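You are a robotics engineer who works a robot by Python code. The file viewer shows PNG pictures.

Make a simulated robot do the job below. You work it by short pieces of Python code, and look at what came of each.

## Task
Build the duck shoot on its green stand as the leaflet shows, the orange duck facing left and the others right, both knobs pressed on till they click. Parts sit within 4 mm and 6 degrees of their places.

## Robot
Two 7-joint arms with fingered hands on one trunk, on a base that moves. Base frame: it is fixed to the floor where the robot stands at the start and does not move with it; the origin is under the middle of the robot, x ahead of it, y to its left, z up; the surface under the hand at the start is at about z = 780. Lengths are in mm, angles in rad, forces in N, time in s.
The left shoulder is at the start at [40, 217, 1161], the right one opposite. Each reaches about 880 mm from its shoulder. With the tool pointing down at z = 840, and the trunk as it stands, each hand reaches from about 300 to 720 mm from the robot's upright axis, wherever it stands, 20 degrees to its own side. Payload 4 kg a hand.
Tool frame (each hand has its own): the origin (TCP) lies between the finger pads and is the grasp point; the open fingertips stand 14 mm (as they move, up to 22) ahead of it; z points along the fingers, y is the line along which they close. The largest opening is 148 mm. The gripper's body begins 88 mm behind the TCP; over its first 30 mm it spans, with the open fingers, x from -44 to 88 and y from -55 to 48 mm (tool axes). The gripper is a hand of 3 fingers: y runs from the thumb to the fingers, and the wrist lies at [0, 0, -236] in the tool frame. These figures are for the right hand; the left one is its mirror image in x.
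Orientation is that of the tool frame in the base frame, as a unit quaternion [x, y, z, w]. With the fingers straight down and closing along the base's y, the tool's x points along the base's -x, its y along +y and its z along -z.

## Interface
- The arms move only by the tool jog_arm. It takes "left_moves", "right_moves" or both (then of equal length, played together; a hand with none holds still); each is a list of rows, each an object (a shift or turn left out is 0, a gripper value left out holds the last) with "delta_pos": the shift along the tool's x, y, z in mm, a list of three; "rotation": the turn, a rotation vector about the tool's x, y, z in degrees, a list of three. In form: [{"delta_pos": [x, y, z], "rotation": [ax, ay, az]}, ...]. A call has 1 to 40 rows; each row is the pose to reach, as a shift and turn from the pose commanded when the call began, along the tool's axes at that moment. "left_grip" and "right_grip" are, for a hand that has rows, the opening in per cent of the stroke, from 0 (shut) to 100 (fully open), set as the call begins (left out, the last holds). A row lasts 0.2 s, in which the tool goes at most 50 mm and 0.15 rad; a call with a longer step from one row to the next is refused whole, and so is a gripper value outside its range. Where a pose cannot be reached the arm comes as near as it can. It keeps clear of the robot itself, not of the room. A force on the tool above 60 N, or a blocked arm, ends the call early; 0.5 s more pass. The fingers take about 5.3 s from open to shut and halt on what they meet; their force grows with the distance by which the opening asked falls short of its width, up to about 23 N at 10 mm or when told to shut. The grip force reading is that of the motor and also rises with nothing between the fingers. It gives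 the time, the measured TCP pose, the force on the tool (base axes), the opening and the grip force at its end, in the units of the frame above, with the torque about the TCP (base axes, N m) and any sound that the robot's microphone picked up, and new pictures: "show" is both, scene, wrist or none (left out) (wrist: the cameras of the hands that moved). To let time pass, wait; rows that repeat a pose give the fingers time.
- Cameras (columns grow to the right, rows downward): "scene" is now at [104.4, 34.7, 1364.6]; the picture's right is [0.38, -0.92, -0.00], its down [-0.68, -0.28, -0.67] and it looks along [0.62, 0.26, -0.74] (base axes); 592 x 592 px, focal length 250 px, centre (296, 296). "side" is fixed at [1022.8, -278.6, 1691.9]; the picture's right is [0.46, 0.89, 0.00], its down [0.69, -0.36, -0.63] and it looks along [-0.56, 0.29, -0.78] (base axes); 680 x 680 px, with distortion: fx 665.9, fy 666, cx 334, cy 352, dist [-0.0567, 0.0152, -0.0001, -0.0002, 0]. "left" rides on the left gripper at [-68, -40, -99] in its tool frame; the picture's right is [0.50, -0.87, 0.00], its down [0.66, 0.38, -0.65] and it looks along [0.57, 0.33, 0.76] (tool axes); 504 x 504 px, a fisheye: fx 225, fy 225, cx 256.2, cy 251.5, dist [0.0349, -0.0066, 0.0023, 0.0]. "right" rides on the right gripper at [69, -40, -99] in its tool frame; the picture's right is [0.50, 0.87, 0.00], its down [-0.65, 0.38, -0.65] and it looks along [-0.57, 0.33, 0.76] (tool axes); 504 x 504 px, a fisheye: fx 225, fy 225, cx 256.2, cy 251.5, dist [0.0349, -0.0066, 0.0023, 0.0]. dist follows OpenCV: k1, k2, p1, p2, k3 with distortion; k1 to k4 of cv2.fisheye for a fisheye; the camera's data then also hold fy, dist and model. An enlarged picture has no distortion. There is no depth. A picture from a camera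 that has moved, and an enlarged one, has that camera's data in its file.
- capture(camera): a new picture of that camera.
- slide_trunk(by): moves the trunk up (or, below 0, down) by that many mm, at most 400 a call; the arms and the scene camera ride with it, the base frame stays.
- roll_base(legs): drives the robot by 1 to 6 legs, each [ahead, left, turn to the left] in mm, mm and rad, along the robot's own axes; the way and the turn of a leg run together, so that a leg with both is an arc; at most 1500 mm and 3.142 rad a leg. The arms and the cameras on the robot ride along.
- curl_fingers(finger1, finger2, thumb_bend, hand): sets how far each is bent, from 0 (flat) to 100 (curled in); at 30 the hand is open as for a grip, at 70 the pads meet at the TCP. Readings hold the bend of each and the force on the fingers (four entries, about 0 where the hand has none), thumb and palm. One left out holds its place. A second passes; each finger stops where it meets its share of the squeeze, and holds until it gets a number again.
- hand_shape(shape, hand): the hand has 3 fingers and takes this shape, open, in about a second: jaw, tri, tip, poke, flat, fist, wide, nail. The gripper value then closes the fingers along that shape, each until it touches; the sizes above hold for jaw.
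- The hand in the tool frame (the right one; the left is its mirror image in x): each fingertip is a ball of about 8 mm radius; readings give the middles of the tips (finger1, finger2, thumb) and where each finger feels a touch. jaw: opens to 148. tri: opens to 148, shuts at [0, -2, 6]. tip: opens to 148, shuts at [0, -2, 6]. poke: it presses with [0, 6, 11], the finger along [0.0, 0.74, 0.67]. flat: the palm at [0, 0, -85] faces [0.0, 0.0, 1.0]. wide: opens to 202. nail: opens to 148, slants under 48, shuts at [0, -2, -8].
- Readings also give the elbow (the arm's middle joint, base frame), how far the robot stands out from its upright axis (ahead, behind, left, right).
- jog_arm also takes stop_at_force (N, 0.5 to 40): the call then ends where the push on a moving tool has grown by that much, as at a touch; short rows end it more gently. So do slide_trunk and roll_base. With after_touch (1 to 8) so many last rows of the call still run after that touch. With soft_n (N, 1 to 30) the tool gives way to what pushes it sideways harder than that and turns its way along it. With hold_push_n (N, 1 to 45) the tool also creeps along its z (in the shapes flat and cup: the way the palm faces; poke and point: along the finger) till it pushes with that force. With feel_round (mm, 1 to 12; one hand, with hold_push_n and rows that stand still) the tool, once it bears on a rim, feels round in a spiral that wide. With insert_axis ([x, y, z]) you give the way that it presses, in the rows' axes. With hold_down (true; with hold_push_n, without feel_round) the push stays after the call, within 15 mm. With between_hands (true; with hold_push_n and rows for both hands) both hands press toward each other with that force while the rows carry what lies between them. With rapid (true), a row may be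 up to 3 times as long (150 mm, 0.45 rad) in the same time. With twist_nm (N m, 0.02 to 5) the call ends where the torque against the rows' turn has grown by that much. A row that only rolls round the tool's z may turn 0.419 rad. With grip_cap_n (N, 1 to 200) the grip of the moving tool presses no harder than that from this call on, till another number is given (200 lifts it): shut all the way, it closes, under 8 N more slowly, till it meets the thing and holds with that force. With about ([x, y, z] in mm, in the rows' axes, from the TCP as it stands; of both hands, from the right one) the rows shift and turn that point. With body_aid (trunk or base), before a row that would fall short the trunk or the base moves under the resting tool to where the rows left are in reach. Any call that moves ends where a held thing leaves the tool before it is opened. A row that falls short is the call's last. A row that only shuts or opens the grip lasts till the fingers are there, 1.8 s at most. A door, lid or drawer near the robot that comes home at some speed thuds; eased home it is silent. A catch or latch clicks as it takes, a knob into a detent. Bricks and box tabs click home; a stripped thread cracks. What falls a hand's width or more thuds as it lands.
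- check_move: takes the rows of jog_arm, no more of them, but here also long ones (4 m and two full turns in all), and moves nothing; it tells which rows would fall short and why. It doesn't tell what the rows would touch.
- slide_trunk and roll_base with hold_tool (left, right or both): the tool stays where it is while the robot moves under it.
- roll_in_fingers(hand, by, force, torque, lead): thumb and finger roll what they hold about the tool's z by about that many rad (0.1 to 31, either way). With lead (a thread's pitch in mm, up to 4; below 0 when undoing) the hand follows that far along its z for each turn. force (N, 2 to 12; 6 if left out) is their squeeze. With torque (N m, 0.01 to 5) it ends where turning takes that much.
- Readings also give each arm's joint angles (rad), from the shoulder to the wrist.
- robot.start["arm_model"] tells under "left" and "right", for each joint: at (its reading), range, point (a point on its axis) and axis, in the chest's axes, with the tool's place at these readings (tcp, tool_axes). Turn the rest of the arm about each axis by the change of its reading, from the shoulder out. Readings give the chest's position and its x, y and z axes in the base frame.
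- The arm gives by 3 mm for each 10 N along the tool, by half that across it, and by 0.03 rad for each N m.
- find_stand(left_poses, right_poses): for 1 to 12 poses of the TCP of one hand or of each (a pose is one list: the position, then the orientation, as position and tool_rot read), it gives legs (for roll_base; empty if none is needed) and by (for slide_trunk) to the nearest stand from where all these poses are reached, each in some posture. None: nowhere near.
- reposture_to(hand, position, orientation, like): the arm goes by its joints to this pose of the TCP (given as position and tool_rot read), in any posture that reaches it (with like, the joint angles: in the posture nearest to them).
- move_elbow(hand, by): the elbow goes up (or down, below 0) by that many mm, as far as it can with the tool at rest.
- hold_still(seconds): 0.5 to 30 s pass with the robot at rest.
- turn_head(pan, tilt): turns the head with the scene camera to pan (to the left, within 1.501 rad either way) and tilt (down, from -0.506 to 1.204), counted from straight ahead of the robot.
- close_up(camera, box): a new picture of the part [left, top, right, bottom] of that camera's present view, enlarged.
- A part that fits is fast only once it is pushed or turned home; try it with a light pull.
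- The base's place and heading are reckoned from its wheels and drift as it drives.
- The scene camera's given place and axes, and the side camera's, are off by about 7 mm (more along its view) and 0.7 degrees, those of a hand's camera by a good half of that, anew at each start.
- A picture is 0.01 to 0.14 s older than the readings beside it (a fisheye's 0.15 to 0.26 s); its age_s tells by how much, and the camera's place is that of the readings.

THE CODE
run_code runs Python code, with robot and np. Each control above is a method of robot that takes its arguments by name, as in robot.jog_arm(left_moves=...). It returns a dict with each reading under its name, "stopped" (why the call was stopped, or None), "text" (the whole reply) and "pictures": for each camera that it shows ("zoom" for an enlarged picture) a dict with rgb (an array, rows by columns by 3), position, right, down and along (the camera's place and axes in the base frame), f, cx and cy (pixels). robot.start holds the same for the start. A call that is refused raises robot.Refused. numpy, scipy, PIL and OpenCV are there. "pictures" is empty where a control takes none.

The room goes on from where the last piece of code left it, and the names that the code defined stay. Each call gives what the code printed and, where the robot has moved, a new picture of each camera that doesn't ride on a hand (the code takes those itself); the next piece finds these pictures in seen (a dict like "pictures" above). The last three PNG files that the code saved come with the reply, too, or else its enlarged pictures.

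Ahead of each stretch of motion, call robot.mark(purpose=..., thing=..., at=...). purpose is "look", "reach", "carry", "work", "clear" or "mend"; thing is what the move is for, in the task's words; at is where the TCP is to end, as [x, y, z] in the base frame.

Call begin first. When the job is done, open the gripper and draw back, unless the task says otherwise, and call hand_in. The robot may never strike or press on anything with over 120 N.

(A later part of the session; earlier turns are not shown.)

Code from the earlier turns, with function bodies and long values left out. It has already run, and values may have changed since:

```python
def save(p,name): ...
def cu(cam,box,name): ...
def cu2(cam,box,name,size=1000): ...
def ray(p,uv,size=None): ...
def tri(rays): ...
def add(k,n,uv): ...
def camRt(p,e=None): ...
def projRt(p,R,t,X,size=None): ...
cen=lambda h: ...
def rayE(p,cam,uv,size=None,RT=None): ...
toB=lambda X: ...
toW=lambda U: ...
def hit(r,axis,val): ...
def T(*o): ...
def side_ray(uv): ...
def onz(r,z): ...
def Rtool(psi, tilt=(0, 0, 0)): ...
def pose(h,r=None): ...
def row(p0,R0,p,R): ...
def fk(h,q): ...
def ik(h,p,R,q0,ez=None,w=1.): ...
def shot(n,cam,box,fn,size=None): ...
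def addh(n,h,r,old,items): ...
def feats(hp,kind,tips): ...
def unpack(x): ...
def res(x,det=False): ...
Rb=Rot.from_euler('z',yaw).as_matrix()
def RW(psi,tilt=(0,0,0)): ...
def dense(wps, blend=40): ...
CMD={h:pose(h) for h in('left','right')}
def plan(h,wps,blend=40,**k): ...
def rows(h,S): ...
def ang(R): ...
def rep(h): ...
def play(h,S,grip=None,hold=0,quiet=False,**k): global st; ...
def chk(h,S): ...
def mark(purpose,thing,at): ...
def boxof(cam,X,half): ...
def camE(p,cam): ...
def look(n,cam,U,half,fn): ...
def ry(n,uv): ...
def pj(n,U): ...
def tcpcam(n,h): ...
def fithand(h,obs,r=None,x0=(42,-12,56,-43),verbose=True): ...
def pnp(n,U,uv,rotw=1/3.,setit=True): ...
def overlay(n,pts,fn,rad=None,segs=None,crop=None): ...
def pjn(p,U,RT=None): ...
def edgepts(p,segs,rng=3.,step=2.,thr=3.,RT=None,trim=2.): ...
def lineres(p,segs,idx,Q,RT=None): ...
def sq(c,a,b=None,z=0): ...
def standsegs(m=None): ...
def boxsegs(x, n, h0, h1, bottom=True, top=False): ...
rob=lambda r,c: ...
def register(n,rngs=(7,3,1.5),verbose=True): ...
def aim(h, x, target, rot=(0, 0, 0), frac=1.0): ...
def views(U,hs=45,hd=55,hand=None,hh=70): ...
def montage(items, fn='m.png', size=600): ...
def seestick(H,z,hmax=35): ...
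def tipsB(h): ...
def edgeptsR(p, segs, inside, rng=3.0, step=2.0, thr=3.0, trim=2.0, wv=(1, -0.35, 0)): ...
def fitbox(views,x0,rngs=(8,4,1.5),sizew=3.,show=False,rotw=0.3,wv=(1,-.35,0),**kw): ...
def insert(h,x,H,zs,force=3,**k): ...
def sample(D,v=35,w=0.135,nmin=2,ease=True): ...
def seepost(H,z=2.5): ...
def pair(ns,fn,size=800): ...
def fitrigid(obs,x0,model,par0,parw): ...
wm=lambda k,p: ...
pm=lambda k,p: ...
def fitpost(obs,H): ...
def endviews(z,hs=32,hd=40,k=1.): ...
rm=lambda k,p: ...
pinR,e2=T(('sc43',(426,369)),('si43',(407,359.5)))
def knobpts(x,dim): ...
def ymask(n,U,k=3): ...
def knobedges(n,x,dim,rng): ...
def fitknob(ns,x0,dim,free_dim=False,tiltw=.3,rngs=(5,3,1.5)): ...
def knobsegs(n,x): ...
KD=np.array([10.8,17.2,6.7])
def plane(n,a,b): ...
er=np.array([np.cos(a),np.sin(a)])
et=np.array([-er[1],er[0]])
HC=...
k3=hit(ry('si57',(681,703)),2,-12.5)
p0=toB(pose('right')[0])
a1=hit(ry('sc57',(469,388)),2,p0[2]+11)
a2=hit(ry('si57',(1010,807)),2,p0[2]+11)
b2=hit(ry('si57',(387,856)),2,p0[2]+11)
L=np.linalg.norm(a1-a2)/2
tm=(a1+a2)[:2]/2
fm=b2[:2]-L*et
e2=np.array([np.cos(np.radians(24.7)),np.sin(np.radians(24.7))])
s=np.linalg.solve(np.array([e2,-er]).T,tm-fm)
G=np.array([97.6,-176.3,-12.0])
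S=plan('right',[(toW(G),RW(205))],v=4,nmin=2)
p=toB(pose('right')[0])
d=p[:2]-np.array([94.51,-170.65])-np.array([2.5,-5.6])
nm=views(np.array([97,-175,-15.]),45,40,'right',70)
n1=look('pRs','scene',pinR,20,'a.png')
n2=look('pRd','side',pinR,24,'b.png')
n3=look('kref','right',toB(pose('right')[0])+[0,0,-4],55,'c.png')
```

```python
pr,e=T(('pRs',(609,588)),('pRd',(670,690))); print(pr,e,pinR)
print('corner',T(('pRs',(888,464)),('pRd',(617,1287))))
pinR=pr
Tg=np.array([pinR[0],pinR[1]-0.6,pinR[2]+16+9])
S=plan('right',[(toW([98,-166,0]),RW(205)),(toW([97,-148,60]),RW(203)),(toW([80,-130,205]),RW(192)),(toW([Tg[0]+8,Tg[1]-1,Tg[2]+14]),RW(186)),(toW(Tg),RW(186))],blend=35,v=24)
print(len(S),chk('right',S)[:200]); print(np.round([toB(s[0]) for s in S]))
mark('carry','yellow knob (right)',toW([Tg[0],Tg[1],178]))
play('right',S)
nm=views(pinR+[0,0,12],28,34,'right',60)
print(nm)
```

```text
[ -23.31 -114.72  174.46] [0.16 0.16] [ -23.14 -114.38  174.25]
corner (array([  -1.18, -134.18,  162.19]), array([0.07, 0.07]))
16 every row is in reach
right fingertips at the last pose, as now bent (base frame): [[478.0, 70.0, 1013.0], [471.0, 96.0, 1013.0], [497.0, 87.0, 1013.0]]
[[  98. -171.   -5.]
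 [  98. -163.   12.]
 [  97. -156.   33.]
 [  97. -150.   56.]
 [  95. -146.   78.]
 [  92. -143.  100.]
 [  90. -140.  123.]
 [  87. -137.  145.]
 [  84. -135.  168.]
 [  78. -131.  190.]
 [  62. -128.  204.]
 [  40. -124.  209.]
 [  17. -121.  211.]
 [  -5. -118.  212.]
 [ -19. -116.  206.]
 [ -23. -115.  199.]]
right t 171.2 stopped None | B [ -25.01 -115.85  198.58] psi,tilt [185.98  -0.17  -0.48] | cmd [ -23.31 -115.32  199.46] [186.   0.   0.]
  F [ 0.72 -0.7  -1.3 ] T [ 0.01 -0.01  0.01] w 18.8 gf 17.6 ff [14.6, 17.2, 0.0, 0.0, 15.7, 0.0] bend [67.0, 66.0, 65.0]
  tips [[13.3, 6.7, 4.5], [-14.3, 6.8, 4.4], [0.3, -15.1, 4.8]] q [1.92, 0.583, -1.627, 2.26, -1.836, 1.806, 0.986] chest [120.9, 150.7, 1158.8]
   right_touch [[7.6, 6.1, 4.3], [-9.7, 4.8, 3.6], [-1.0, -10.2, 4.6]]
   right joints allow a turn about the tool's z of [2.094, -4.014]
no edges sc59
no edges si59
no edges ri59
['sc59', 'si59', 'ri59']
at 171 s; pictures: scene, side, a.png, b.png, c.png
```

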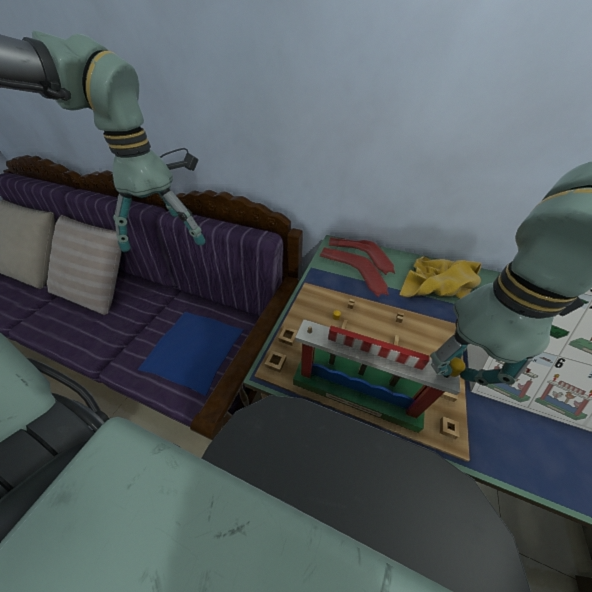

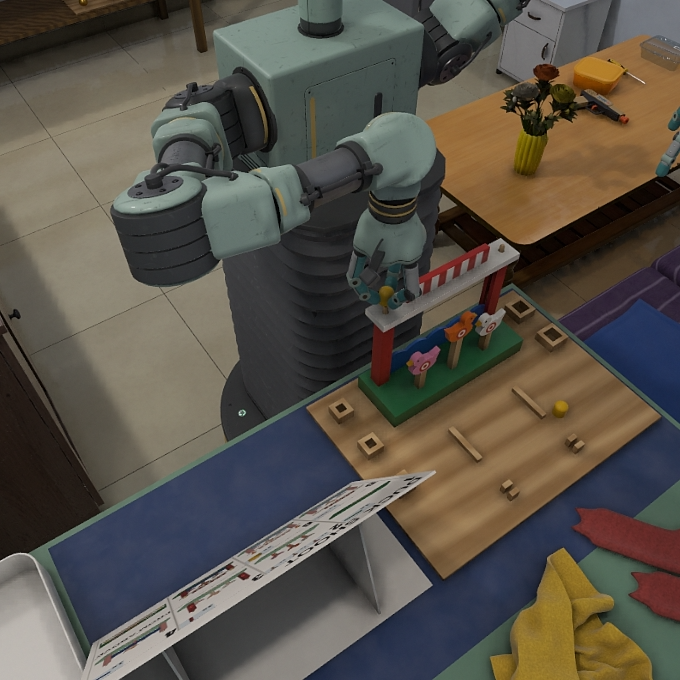

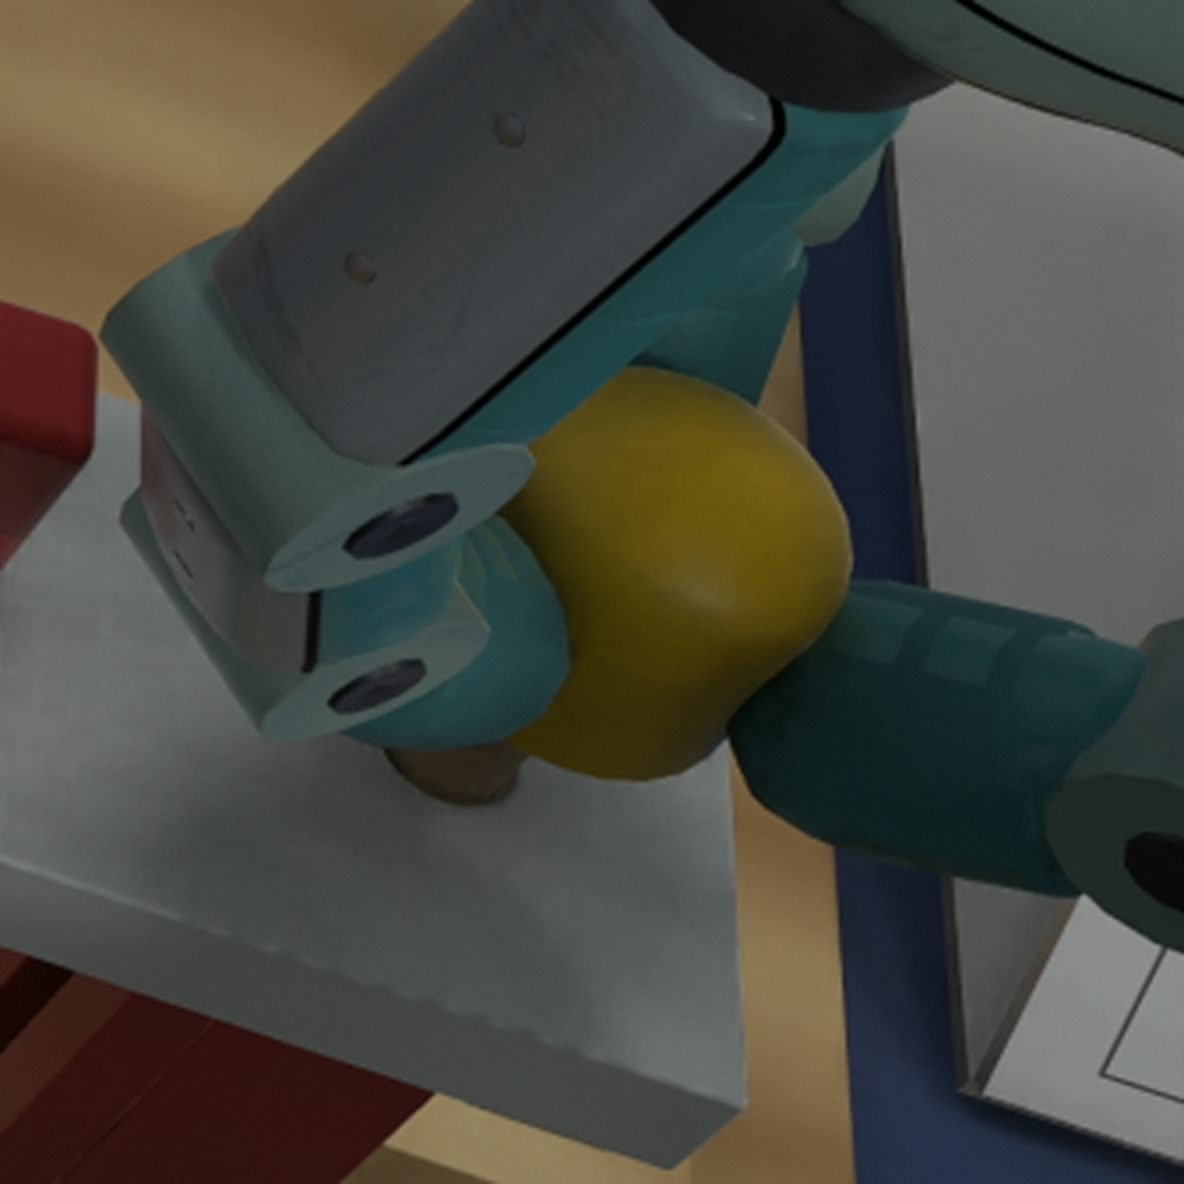

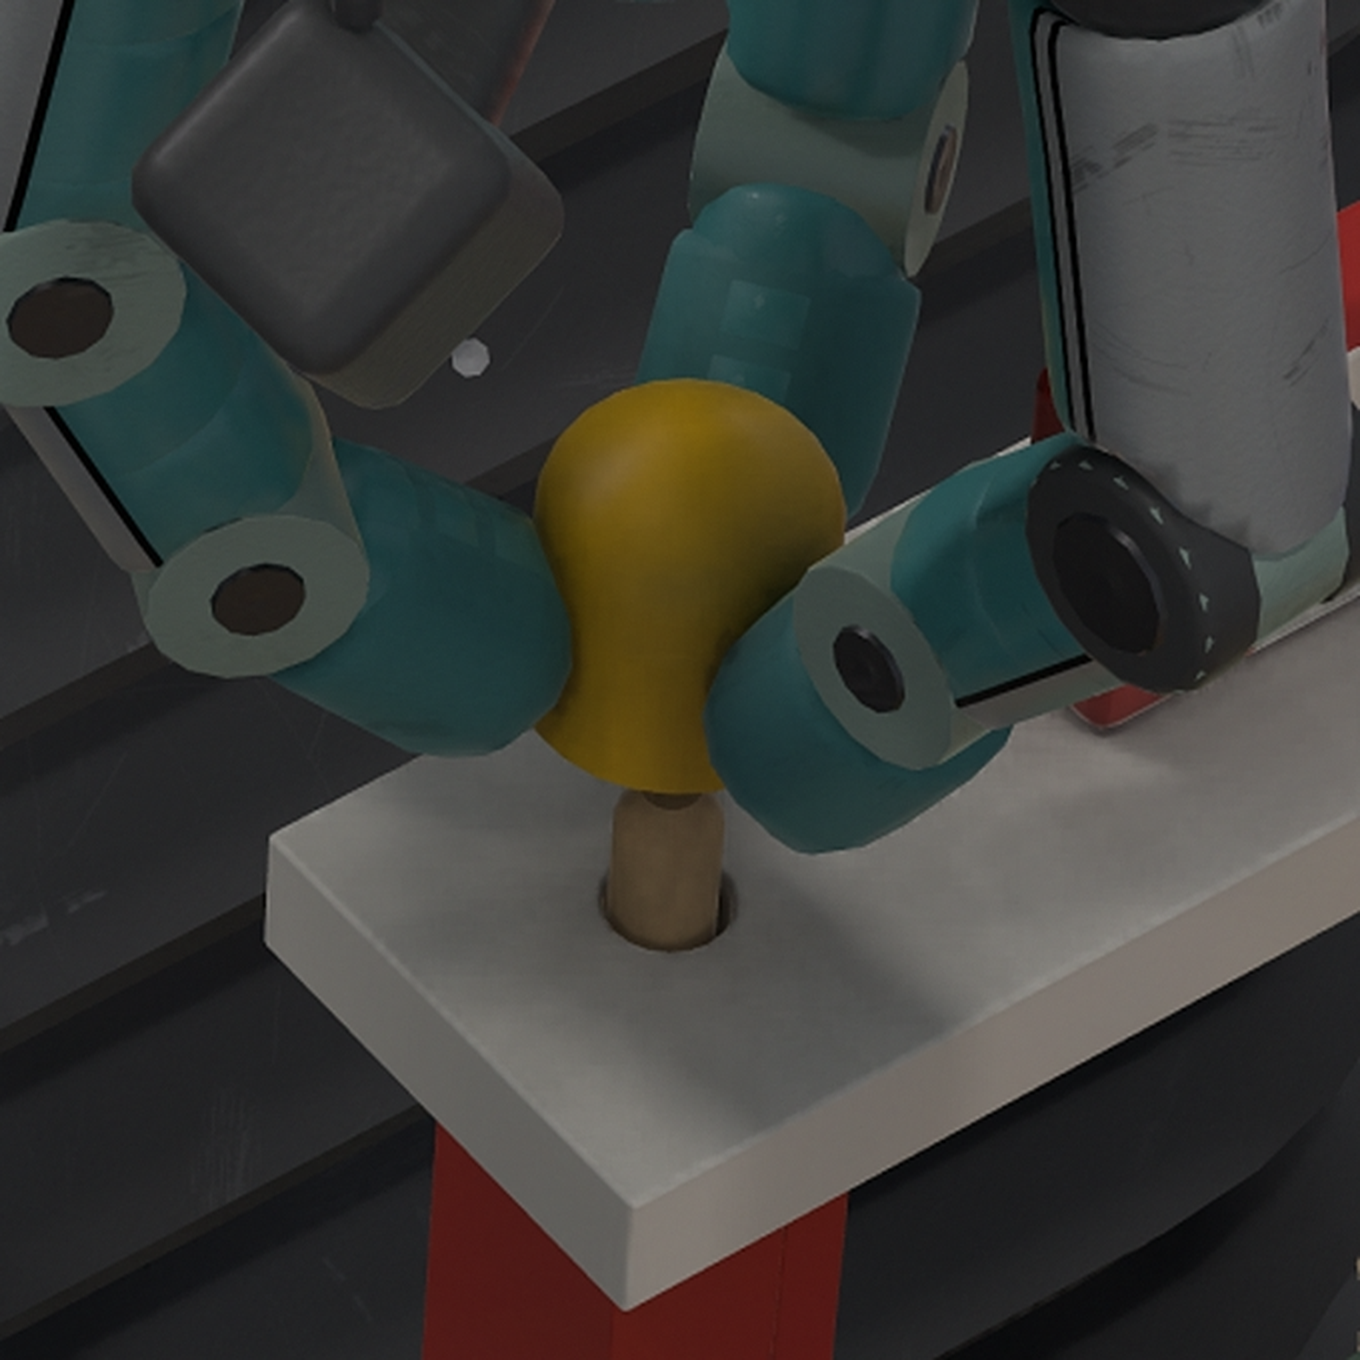

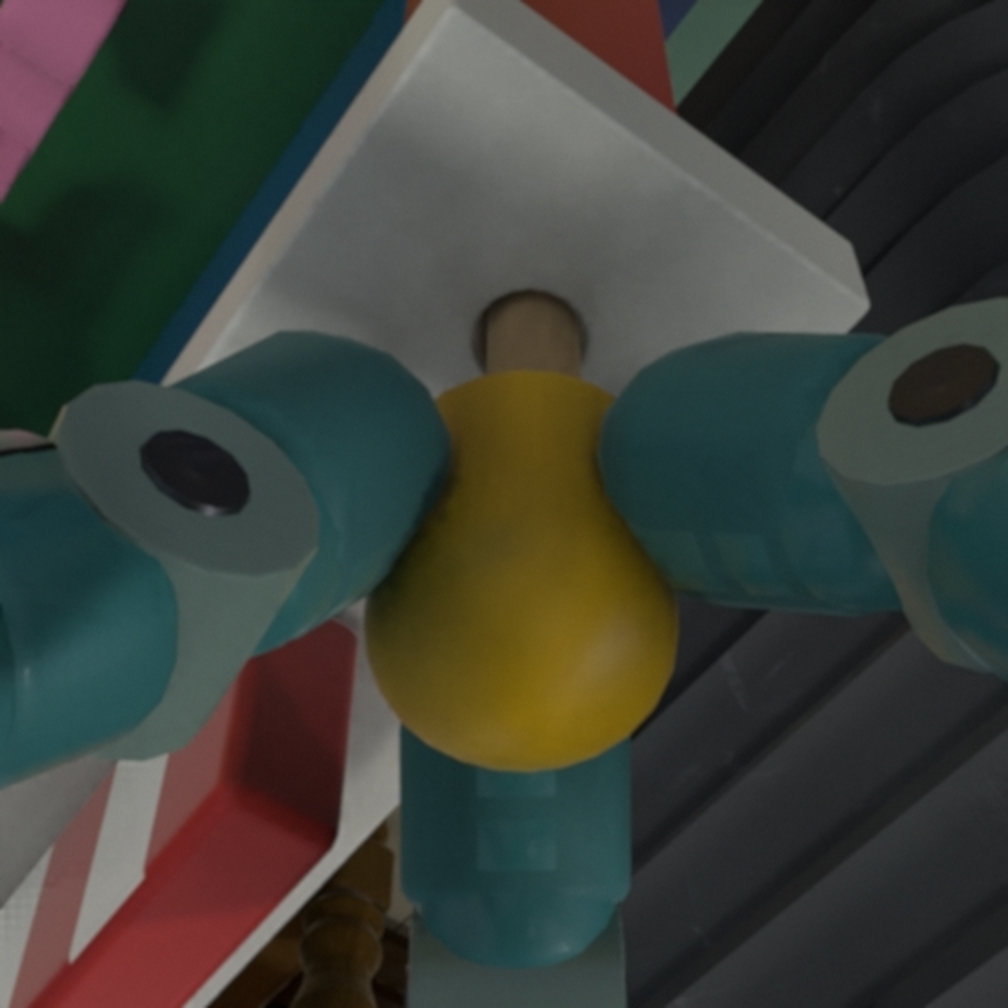

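```python
print(hit(ry('sc58',(845,848)),2,162.2),hit(ry('sc59',(746,1103)),2,162.2),hit(ry('si59',(270,836)),2,162.2),hit(ry('pRd',(101,760)),2,162.2))
print(hit(ry('sc58',(704,578)),2,pinR[2]))
xk=fitknob(['sc59','si59'],np.array([-24,-114.8,183,0,0]),KD,tiltw=0.3)
xk2=fitknob(['sc59','si59'],xk[:5],KD,tiltw=5)
overlay('sc59',[],'a.png',segs=knobsegs('sc59',xk),crop=None); overlay('si59',[],'b.png',segs=knobsegs('si59',xk))
x=fithand('right',[('sc59','m',1,(401,526)),('sc59','d',1,(377,686)),('si59','m',0,(60,318)),('si59','d',0,(258,599)),('si59','d',1,(940,170))],x0=(34,-10,50,-41))
```

```text
[ -44.53 -134.44  162.2 ] [ -44.42 -134.09  162.2 ] [ -44.88 -134.25  162.2 ] [ -44.82 -134.28  162.2 ]
[ -23.18 -114.85  174.46]
knob [ -25.19 -114.16  183.15   -1.85   -0.55   10.8    17.2     6.7 ] [33, 33] 0.31 sd [0.06 0.06 0.02 0.33 0.35]
knob [ -25.19 -114.16  183.15   -1.85   -0.55   10.8    17.2     6.7 ] [33, 33] 0.29 sd [0.02 0.03 0.02 0.09 0.09]
offset [ 0.1   1.26 -2.55] true TCP [ -24.91 -114.59  196.02] par [ 32.71 -10.09  46.8  -40.91] res [-3.7 -1.2  1.  -2.6  3.1 -1.4 -2.6  2.4 -6.6 -0.7]
at 171 s; pictures: a.png, b.png
```

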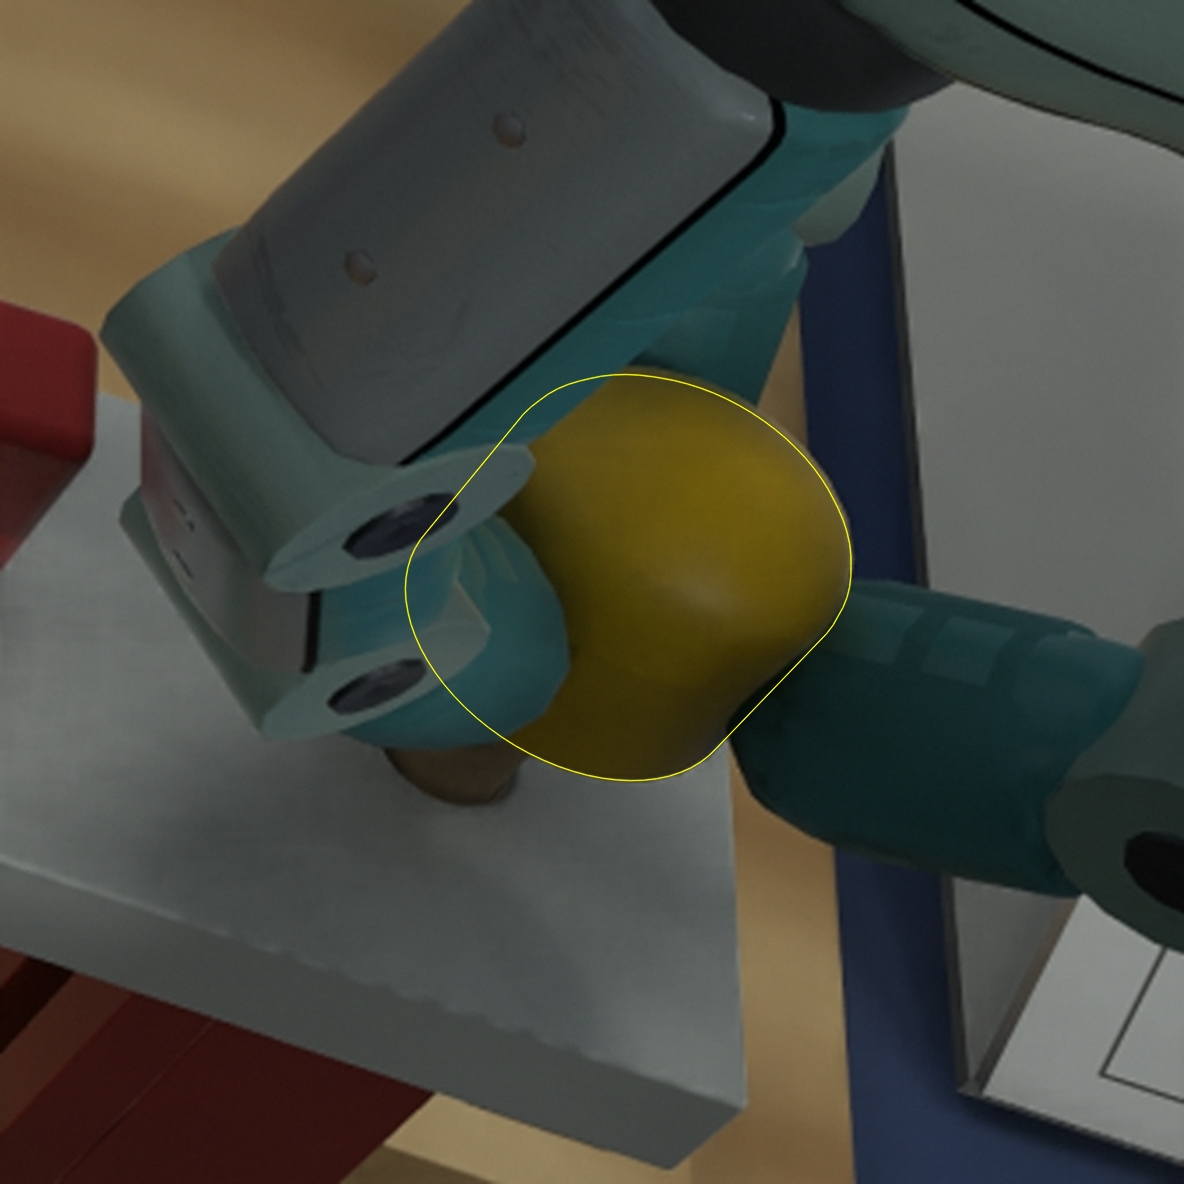

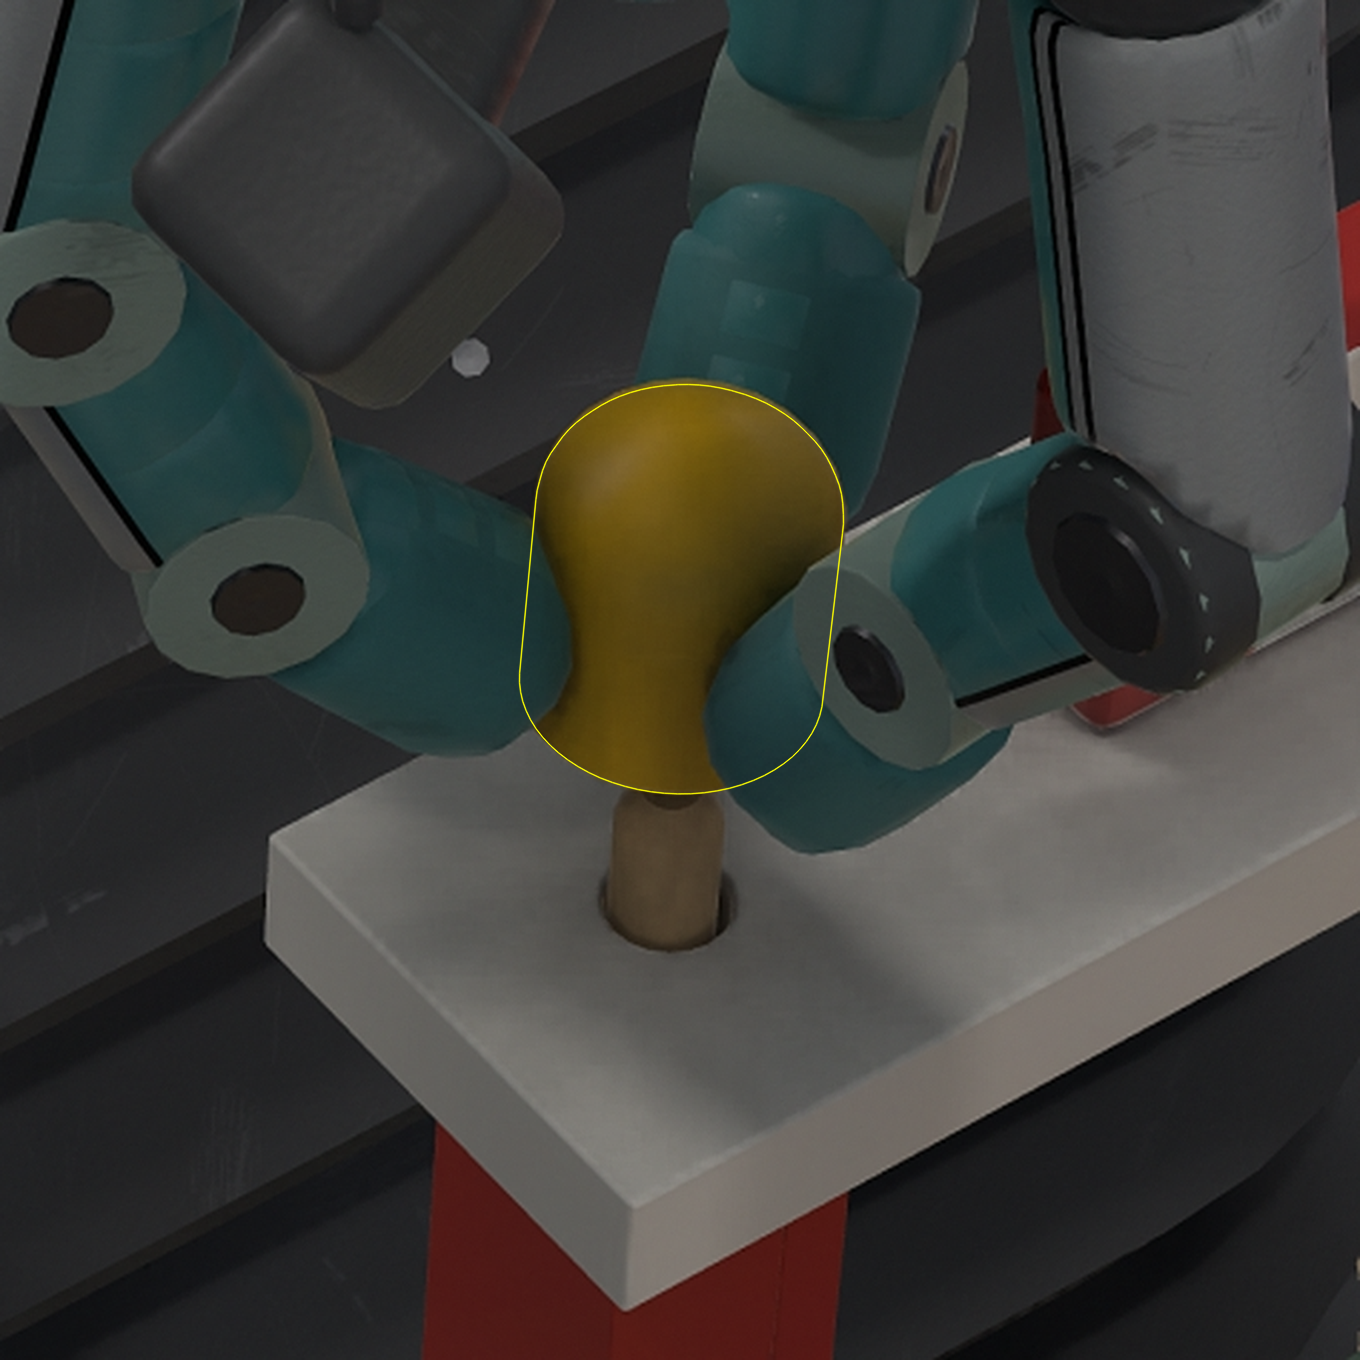

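```python
from scipy.spatial.transform import Rotation as Rot_
def corr(h,bottom,target,rv=(0,0,0)):
    p,R=CMD[h]
    Q=Rot_.from_rotvec(Rb@np.radians(rv)).as_matrix()
    b=toW(bottom); t=toW(target)
    return (t+Q@(p-b),Q@R)
print(np.round(toW([1,0,0])-toW([0,0,0]),3),np.round(Rb[:,0],3))
w=corr('right',xk[:3],[pinR[0]-0.5,pinR[1]+0.1,pinR[2]+2.5],(1.1,0.4,0))
print(toB(w[0]))
S=plan('right',[w],v=4,nmin=3)
play('right',S)
nm=views(pinR+[0,0,8],28,34,'right',60)
xk=fitknob(nm[:2],np.array([pinR[0],pinR[1],pinR[2]+2.5,0,0]),KD,tiltw=0.3)
overlay(nm[0],[],'a.png',segs=knobsegs(nm[0],xk)); overlay(nm[1],[],'b.png',segs=knobsegs(nm[1],xk))
print(nm,xk[:3]-pinR)
```

```text
[0.99 0.13 0.  ] [0.99 0.13 0.  ]
[ -21.82 -116.09  193.24]
right t 172.4 stopped None | B [ -22.58 -115.77  191.18] psi,tilt [185.97   0.57   0.07] | cmd [ -21.82 -116.09  193.24] [186.    1.1   0.4]
  F [ 0.54 -0.47 -0.5 ] T [0.02 0.01 0.01] w 19.4 gf 18.0 ff [15.2, 18.1, 0.1, 0.1, 16.4, 0.0] bend [67.0, 66.0, 65.0]
  tips [[13.3, 7.5, 5.4], [-14.3, 7.8, 5.7], [0.3, -15.1, 4.8]] q [1.901, 0.593, -1.63, 2.258, -1.843, 1.791, 0.983] chest [120.9, 150.7, 1158.8]
   right_touch [[7.8, 6.0, 3.5], [-10.4, 5.9, 3.6], [-0.9, -10.5, 4.3]]
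   right joints allow a turn about the tool's z of [2.094, -4.014]
no edges sc60
no edges si60
no edges ri60
knob [ -24.24 -114.23  176.56   -0.67   -0.83   10.8    17.2     6.7 ] [29, 35] 0.24 sd [0.06 0.06 0.02 0.33 0.32]
['sc60', 'si60', 'ri60'] [-0.93  0.49  2.1 ]
at 172 s; pictures: scene, side, c.png, a.png, b.png
```

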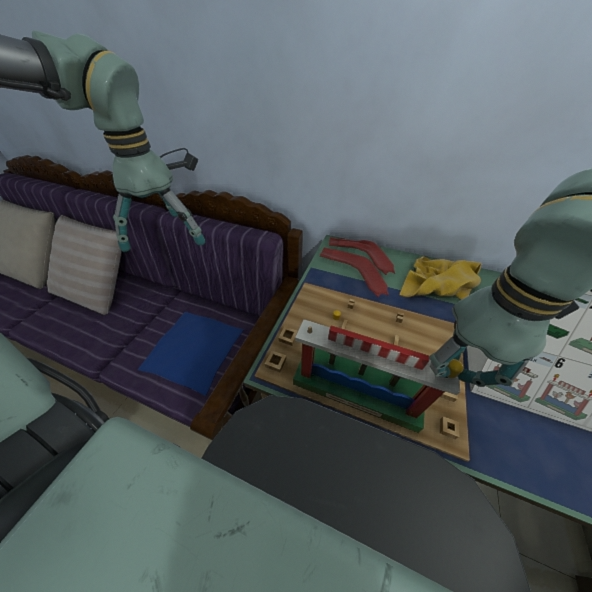

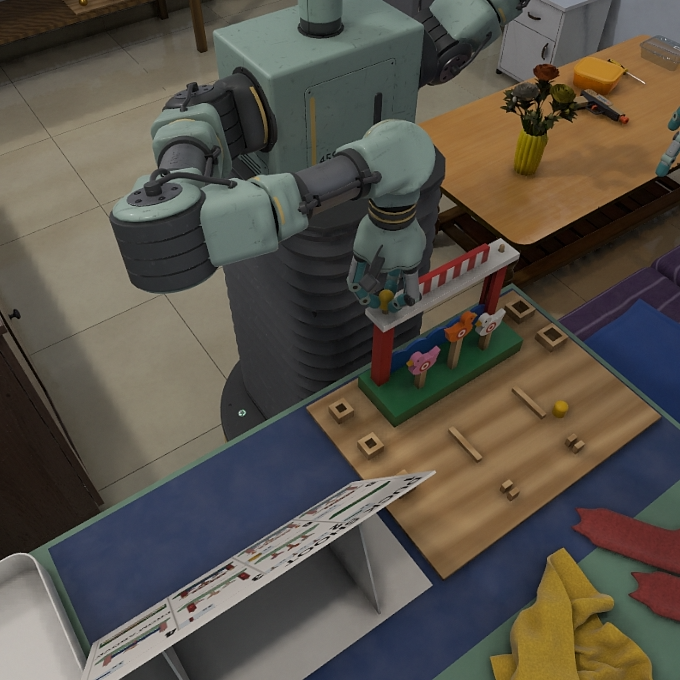

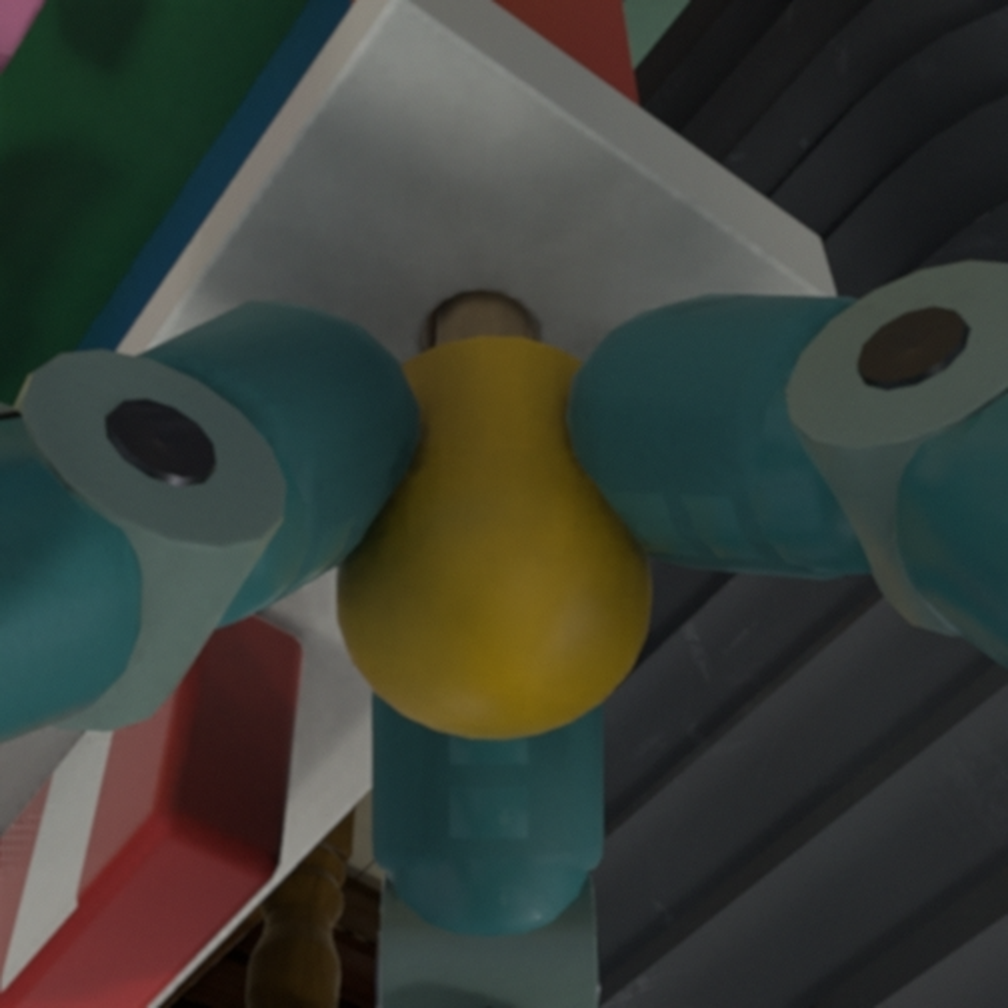

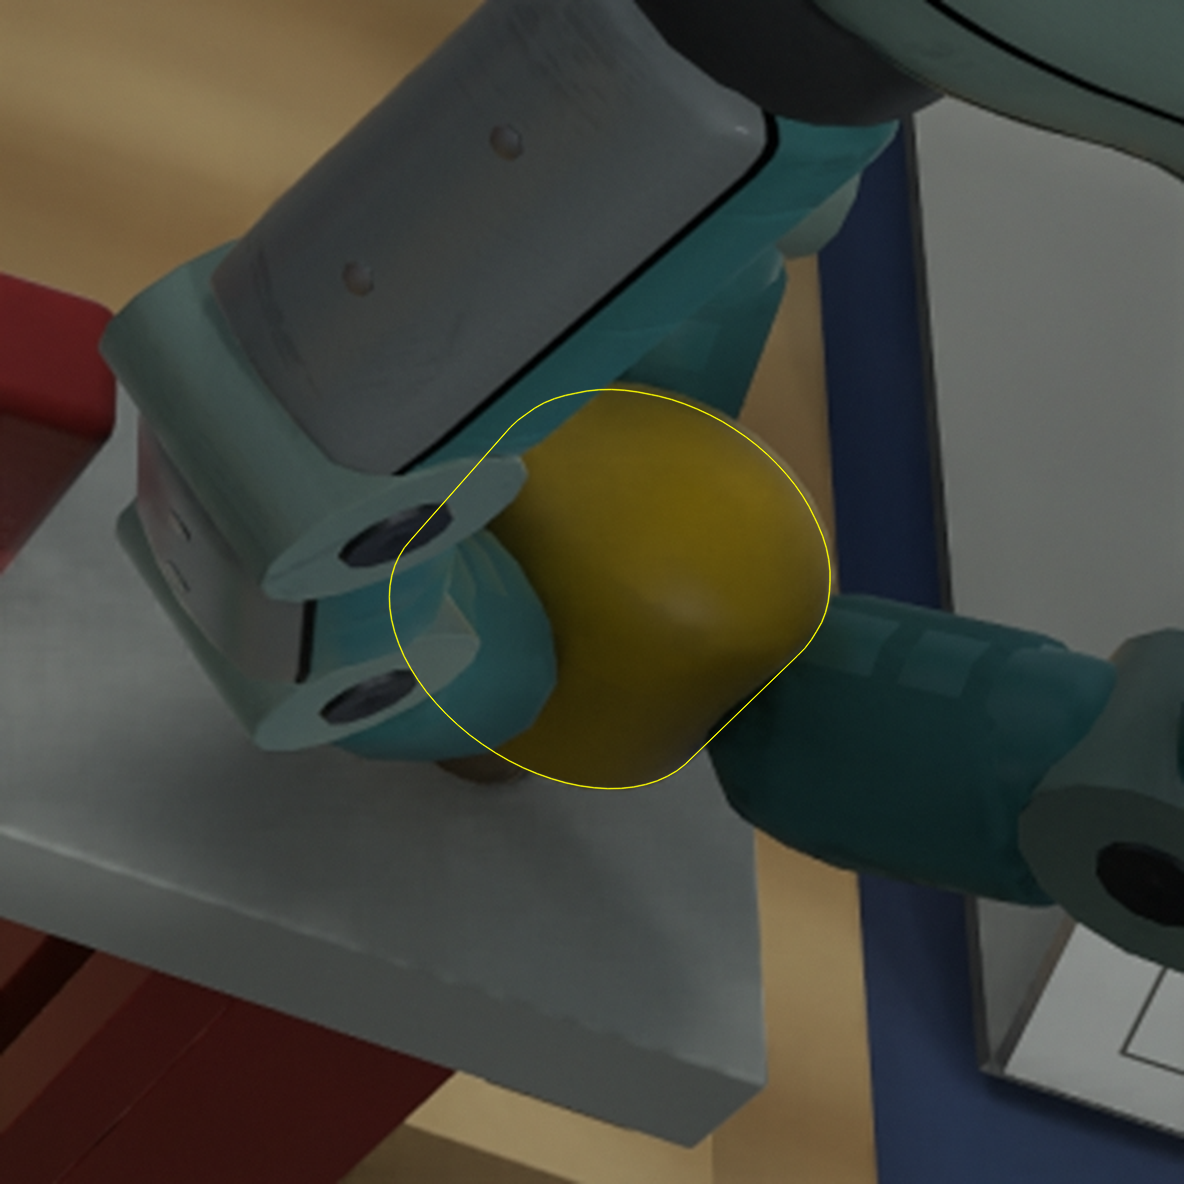

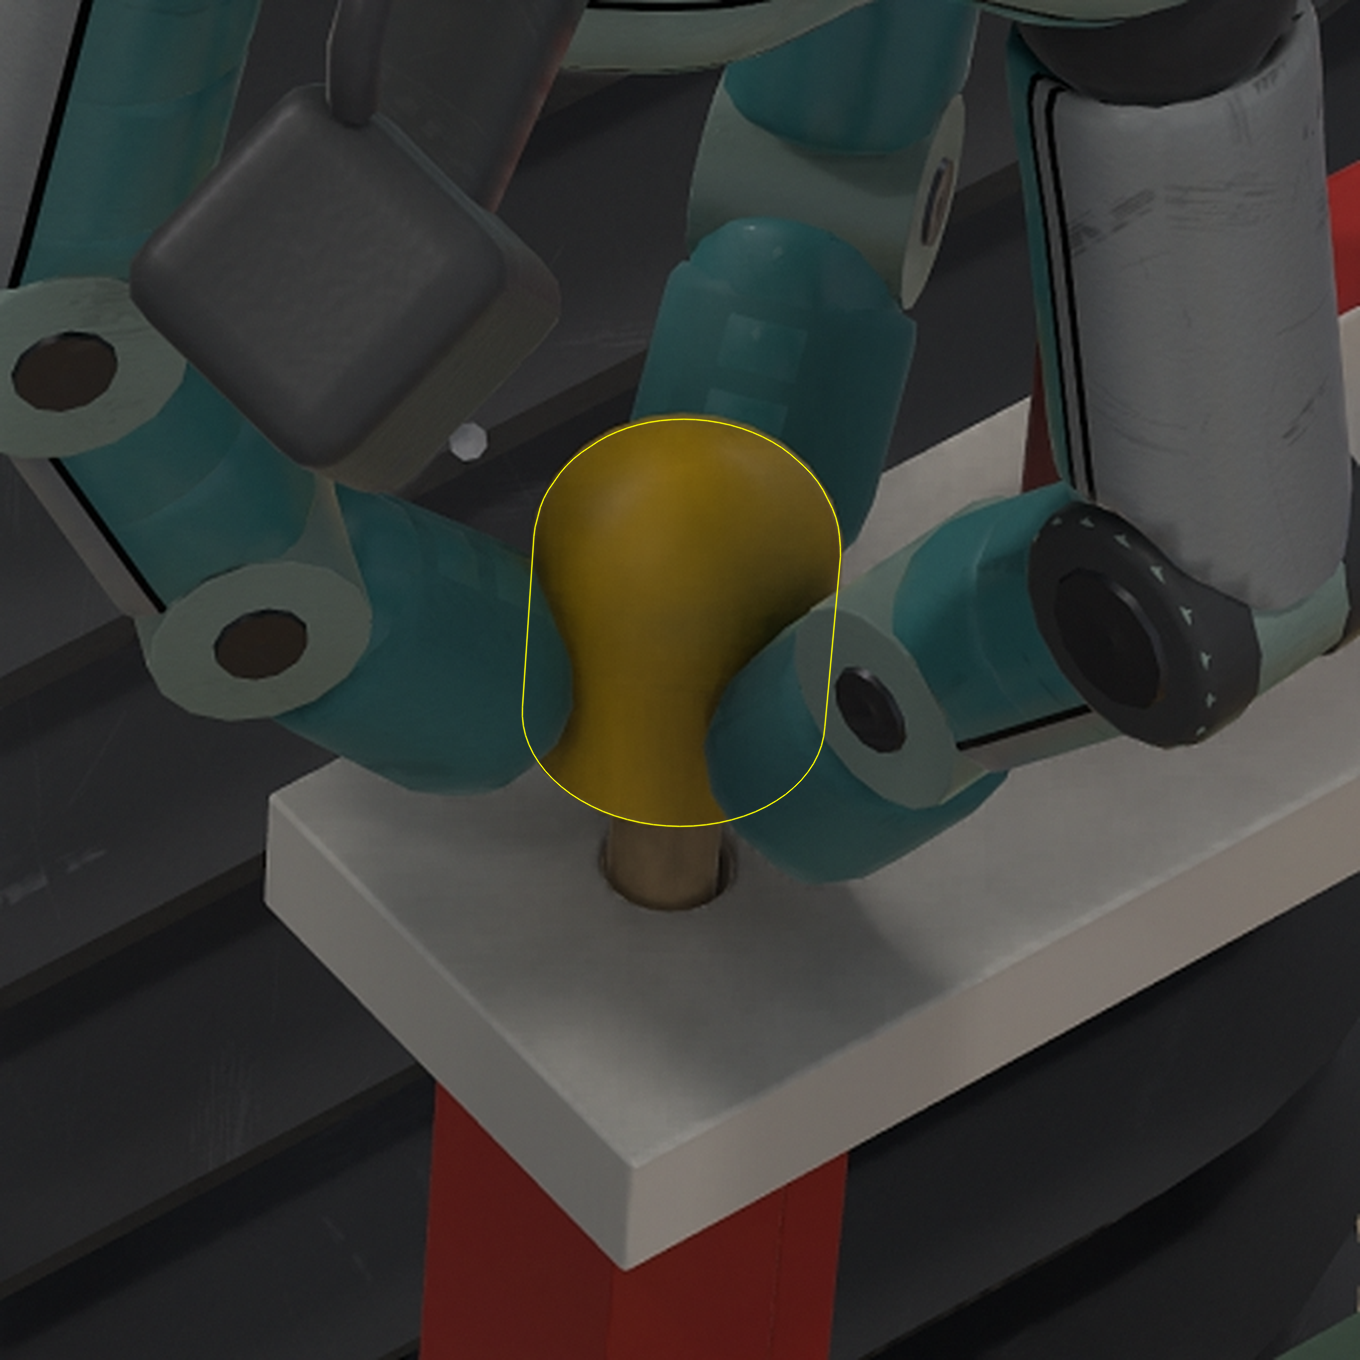

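```python
p,R=CMD['right']; b=toB(p)+[0.8,-0.2,0]
z_ref=toB(pose('right')[0])[2]-xk[2]; print('tcp over bottom',z_ref)
S=[(toW(b-[0,0,d]),R) for d in [0.7,2,3.5,5,7,9,11,12.5,14,15,16,17]]
play('right',S,stop_at_force=5)
nm=views(pinR+[0,0,0],28,34,'right',60)
zb=toB(pose('right')[0])[2]-z_ref
xk=fitknob(nm[:2],np.array([pinR[0],pinR[1],zb,0,0]),KD,tiltw=0.3)
print(nm,zb,xk[:3]-pinR)
```

```text
tcp over bottom 14.61653621648287
right t 175.6 stopped stopped in row 12 (right hand): the force on the tool changed by as much as was asked; the commanded pose now lies on the row's line, as far along as the tool got | B [ -21.9  -116.76  177.18] psi,tilt [185.97   0.57   0.07] | cmd [ -21.9  -116.76  177.18] [185.97   0.57   0.07]
  F [ 0.44 -0.46  1.1 ] T [-0.01 -0.01  0.05] w 19.7 gf 18.1 ff [15.6, 18.8, 0.0, 0.0, 16.8, 0.0] bend [67.0, 66.0, 65.0]
  tips [[13.3, 7.5, 5.4], [-14.3, 7.8, 5.7], [-0.3, -14.3, 4.1]] q [1.883, 0.593, -1.663, 2.269, -1.866, 1.758, 1.004] chest [120.9, 150.7, 1158.9]
   right_touch [[7.7, 5.5, 3.8], [-10.0, 6.3, 3.8], [-1.0, -9.9, 4.0]]
   right joints allow a turn about the tool's z of [2.094, -4.014]
   heard snap
   stopped in row 12 (right hand) the force on the tool changed by as much as was asked; the commanded pose now lies on the row's line, as far along as the tool got
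no edges sc61
no edges si61
no edges ri61
knob [ -23.5  -115.21  162.77   -1.57   -1.85   10.8    17.2     6.7 ] [20, 33] 0.44 sd [0.08 0.12 0.04 0.55 0.42]
['sc61', 'si61', 'ri61'] 162.56275742298297 [ -0.19  -0.49 -11.7 ]
at 176 s; pictures: scene, side, a.png, b.png, c.png
```

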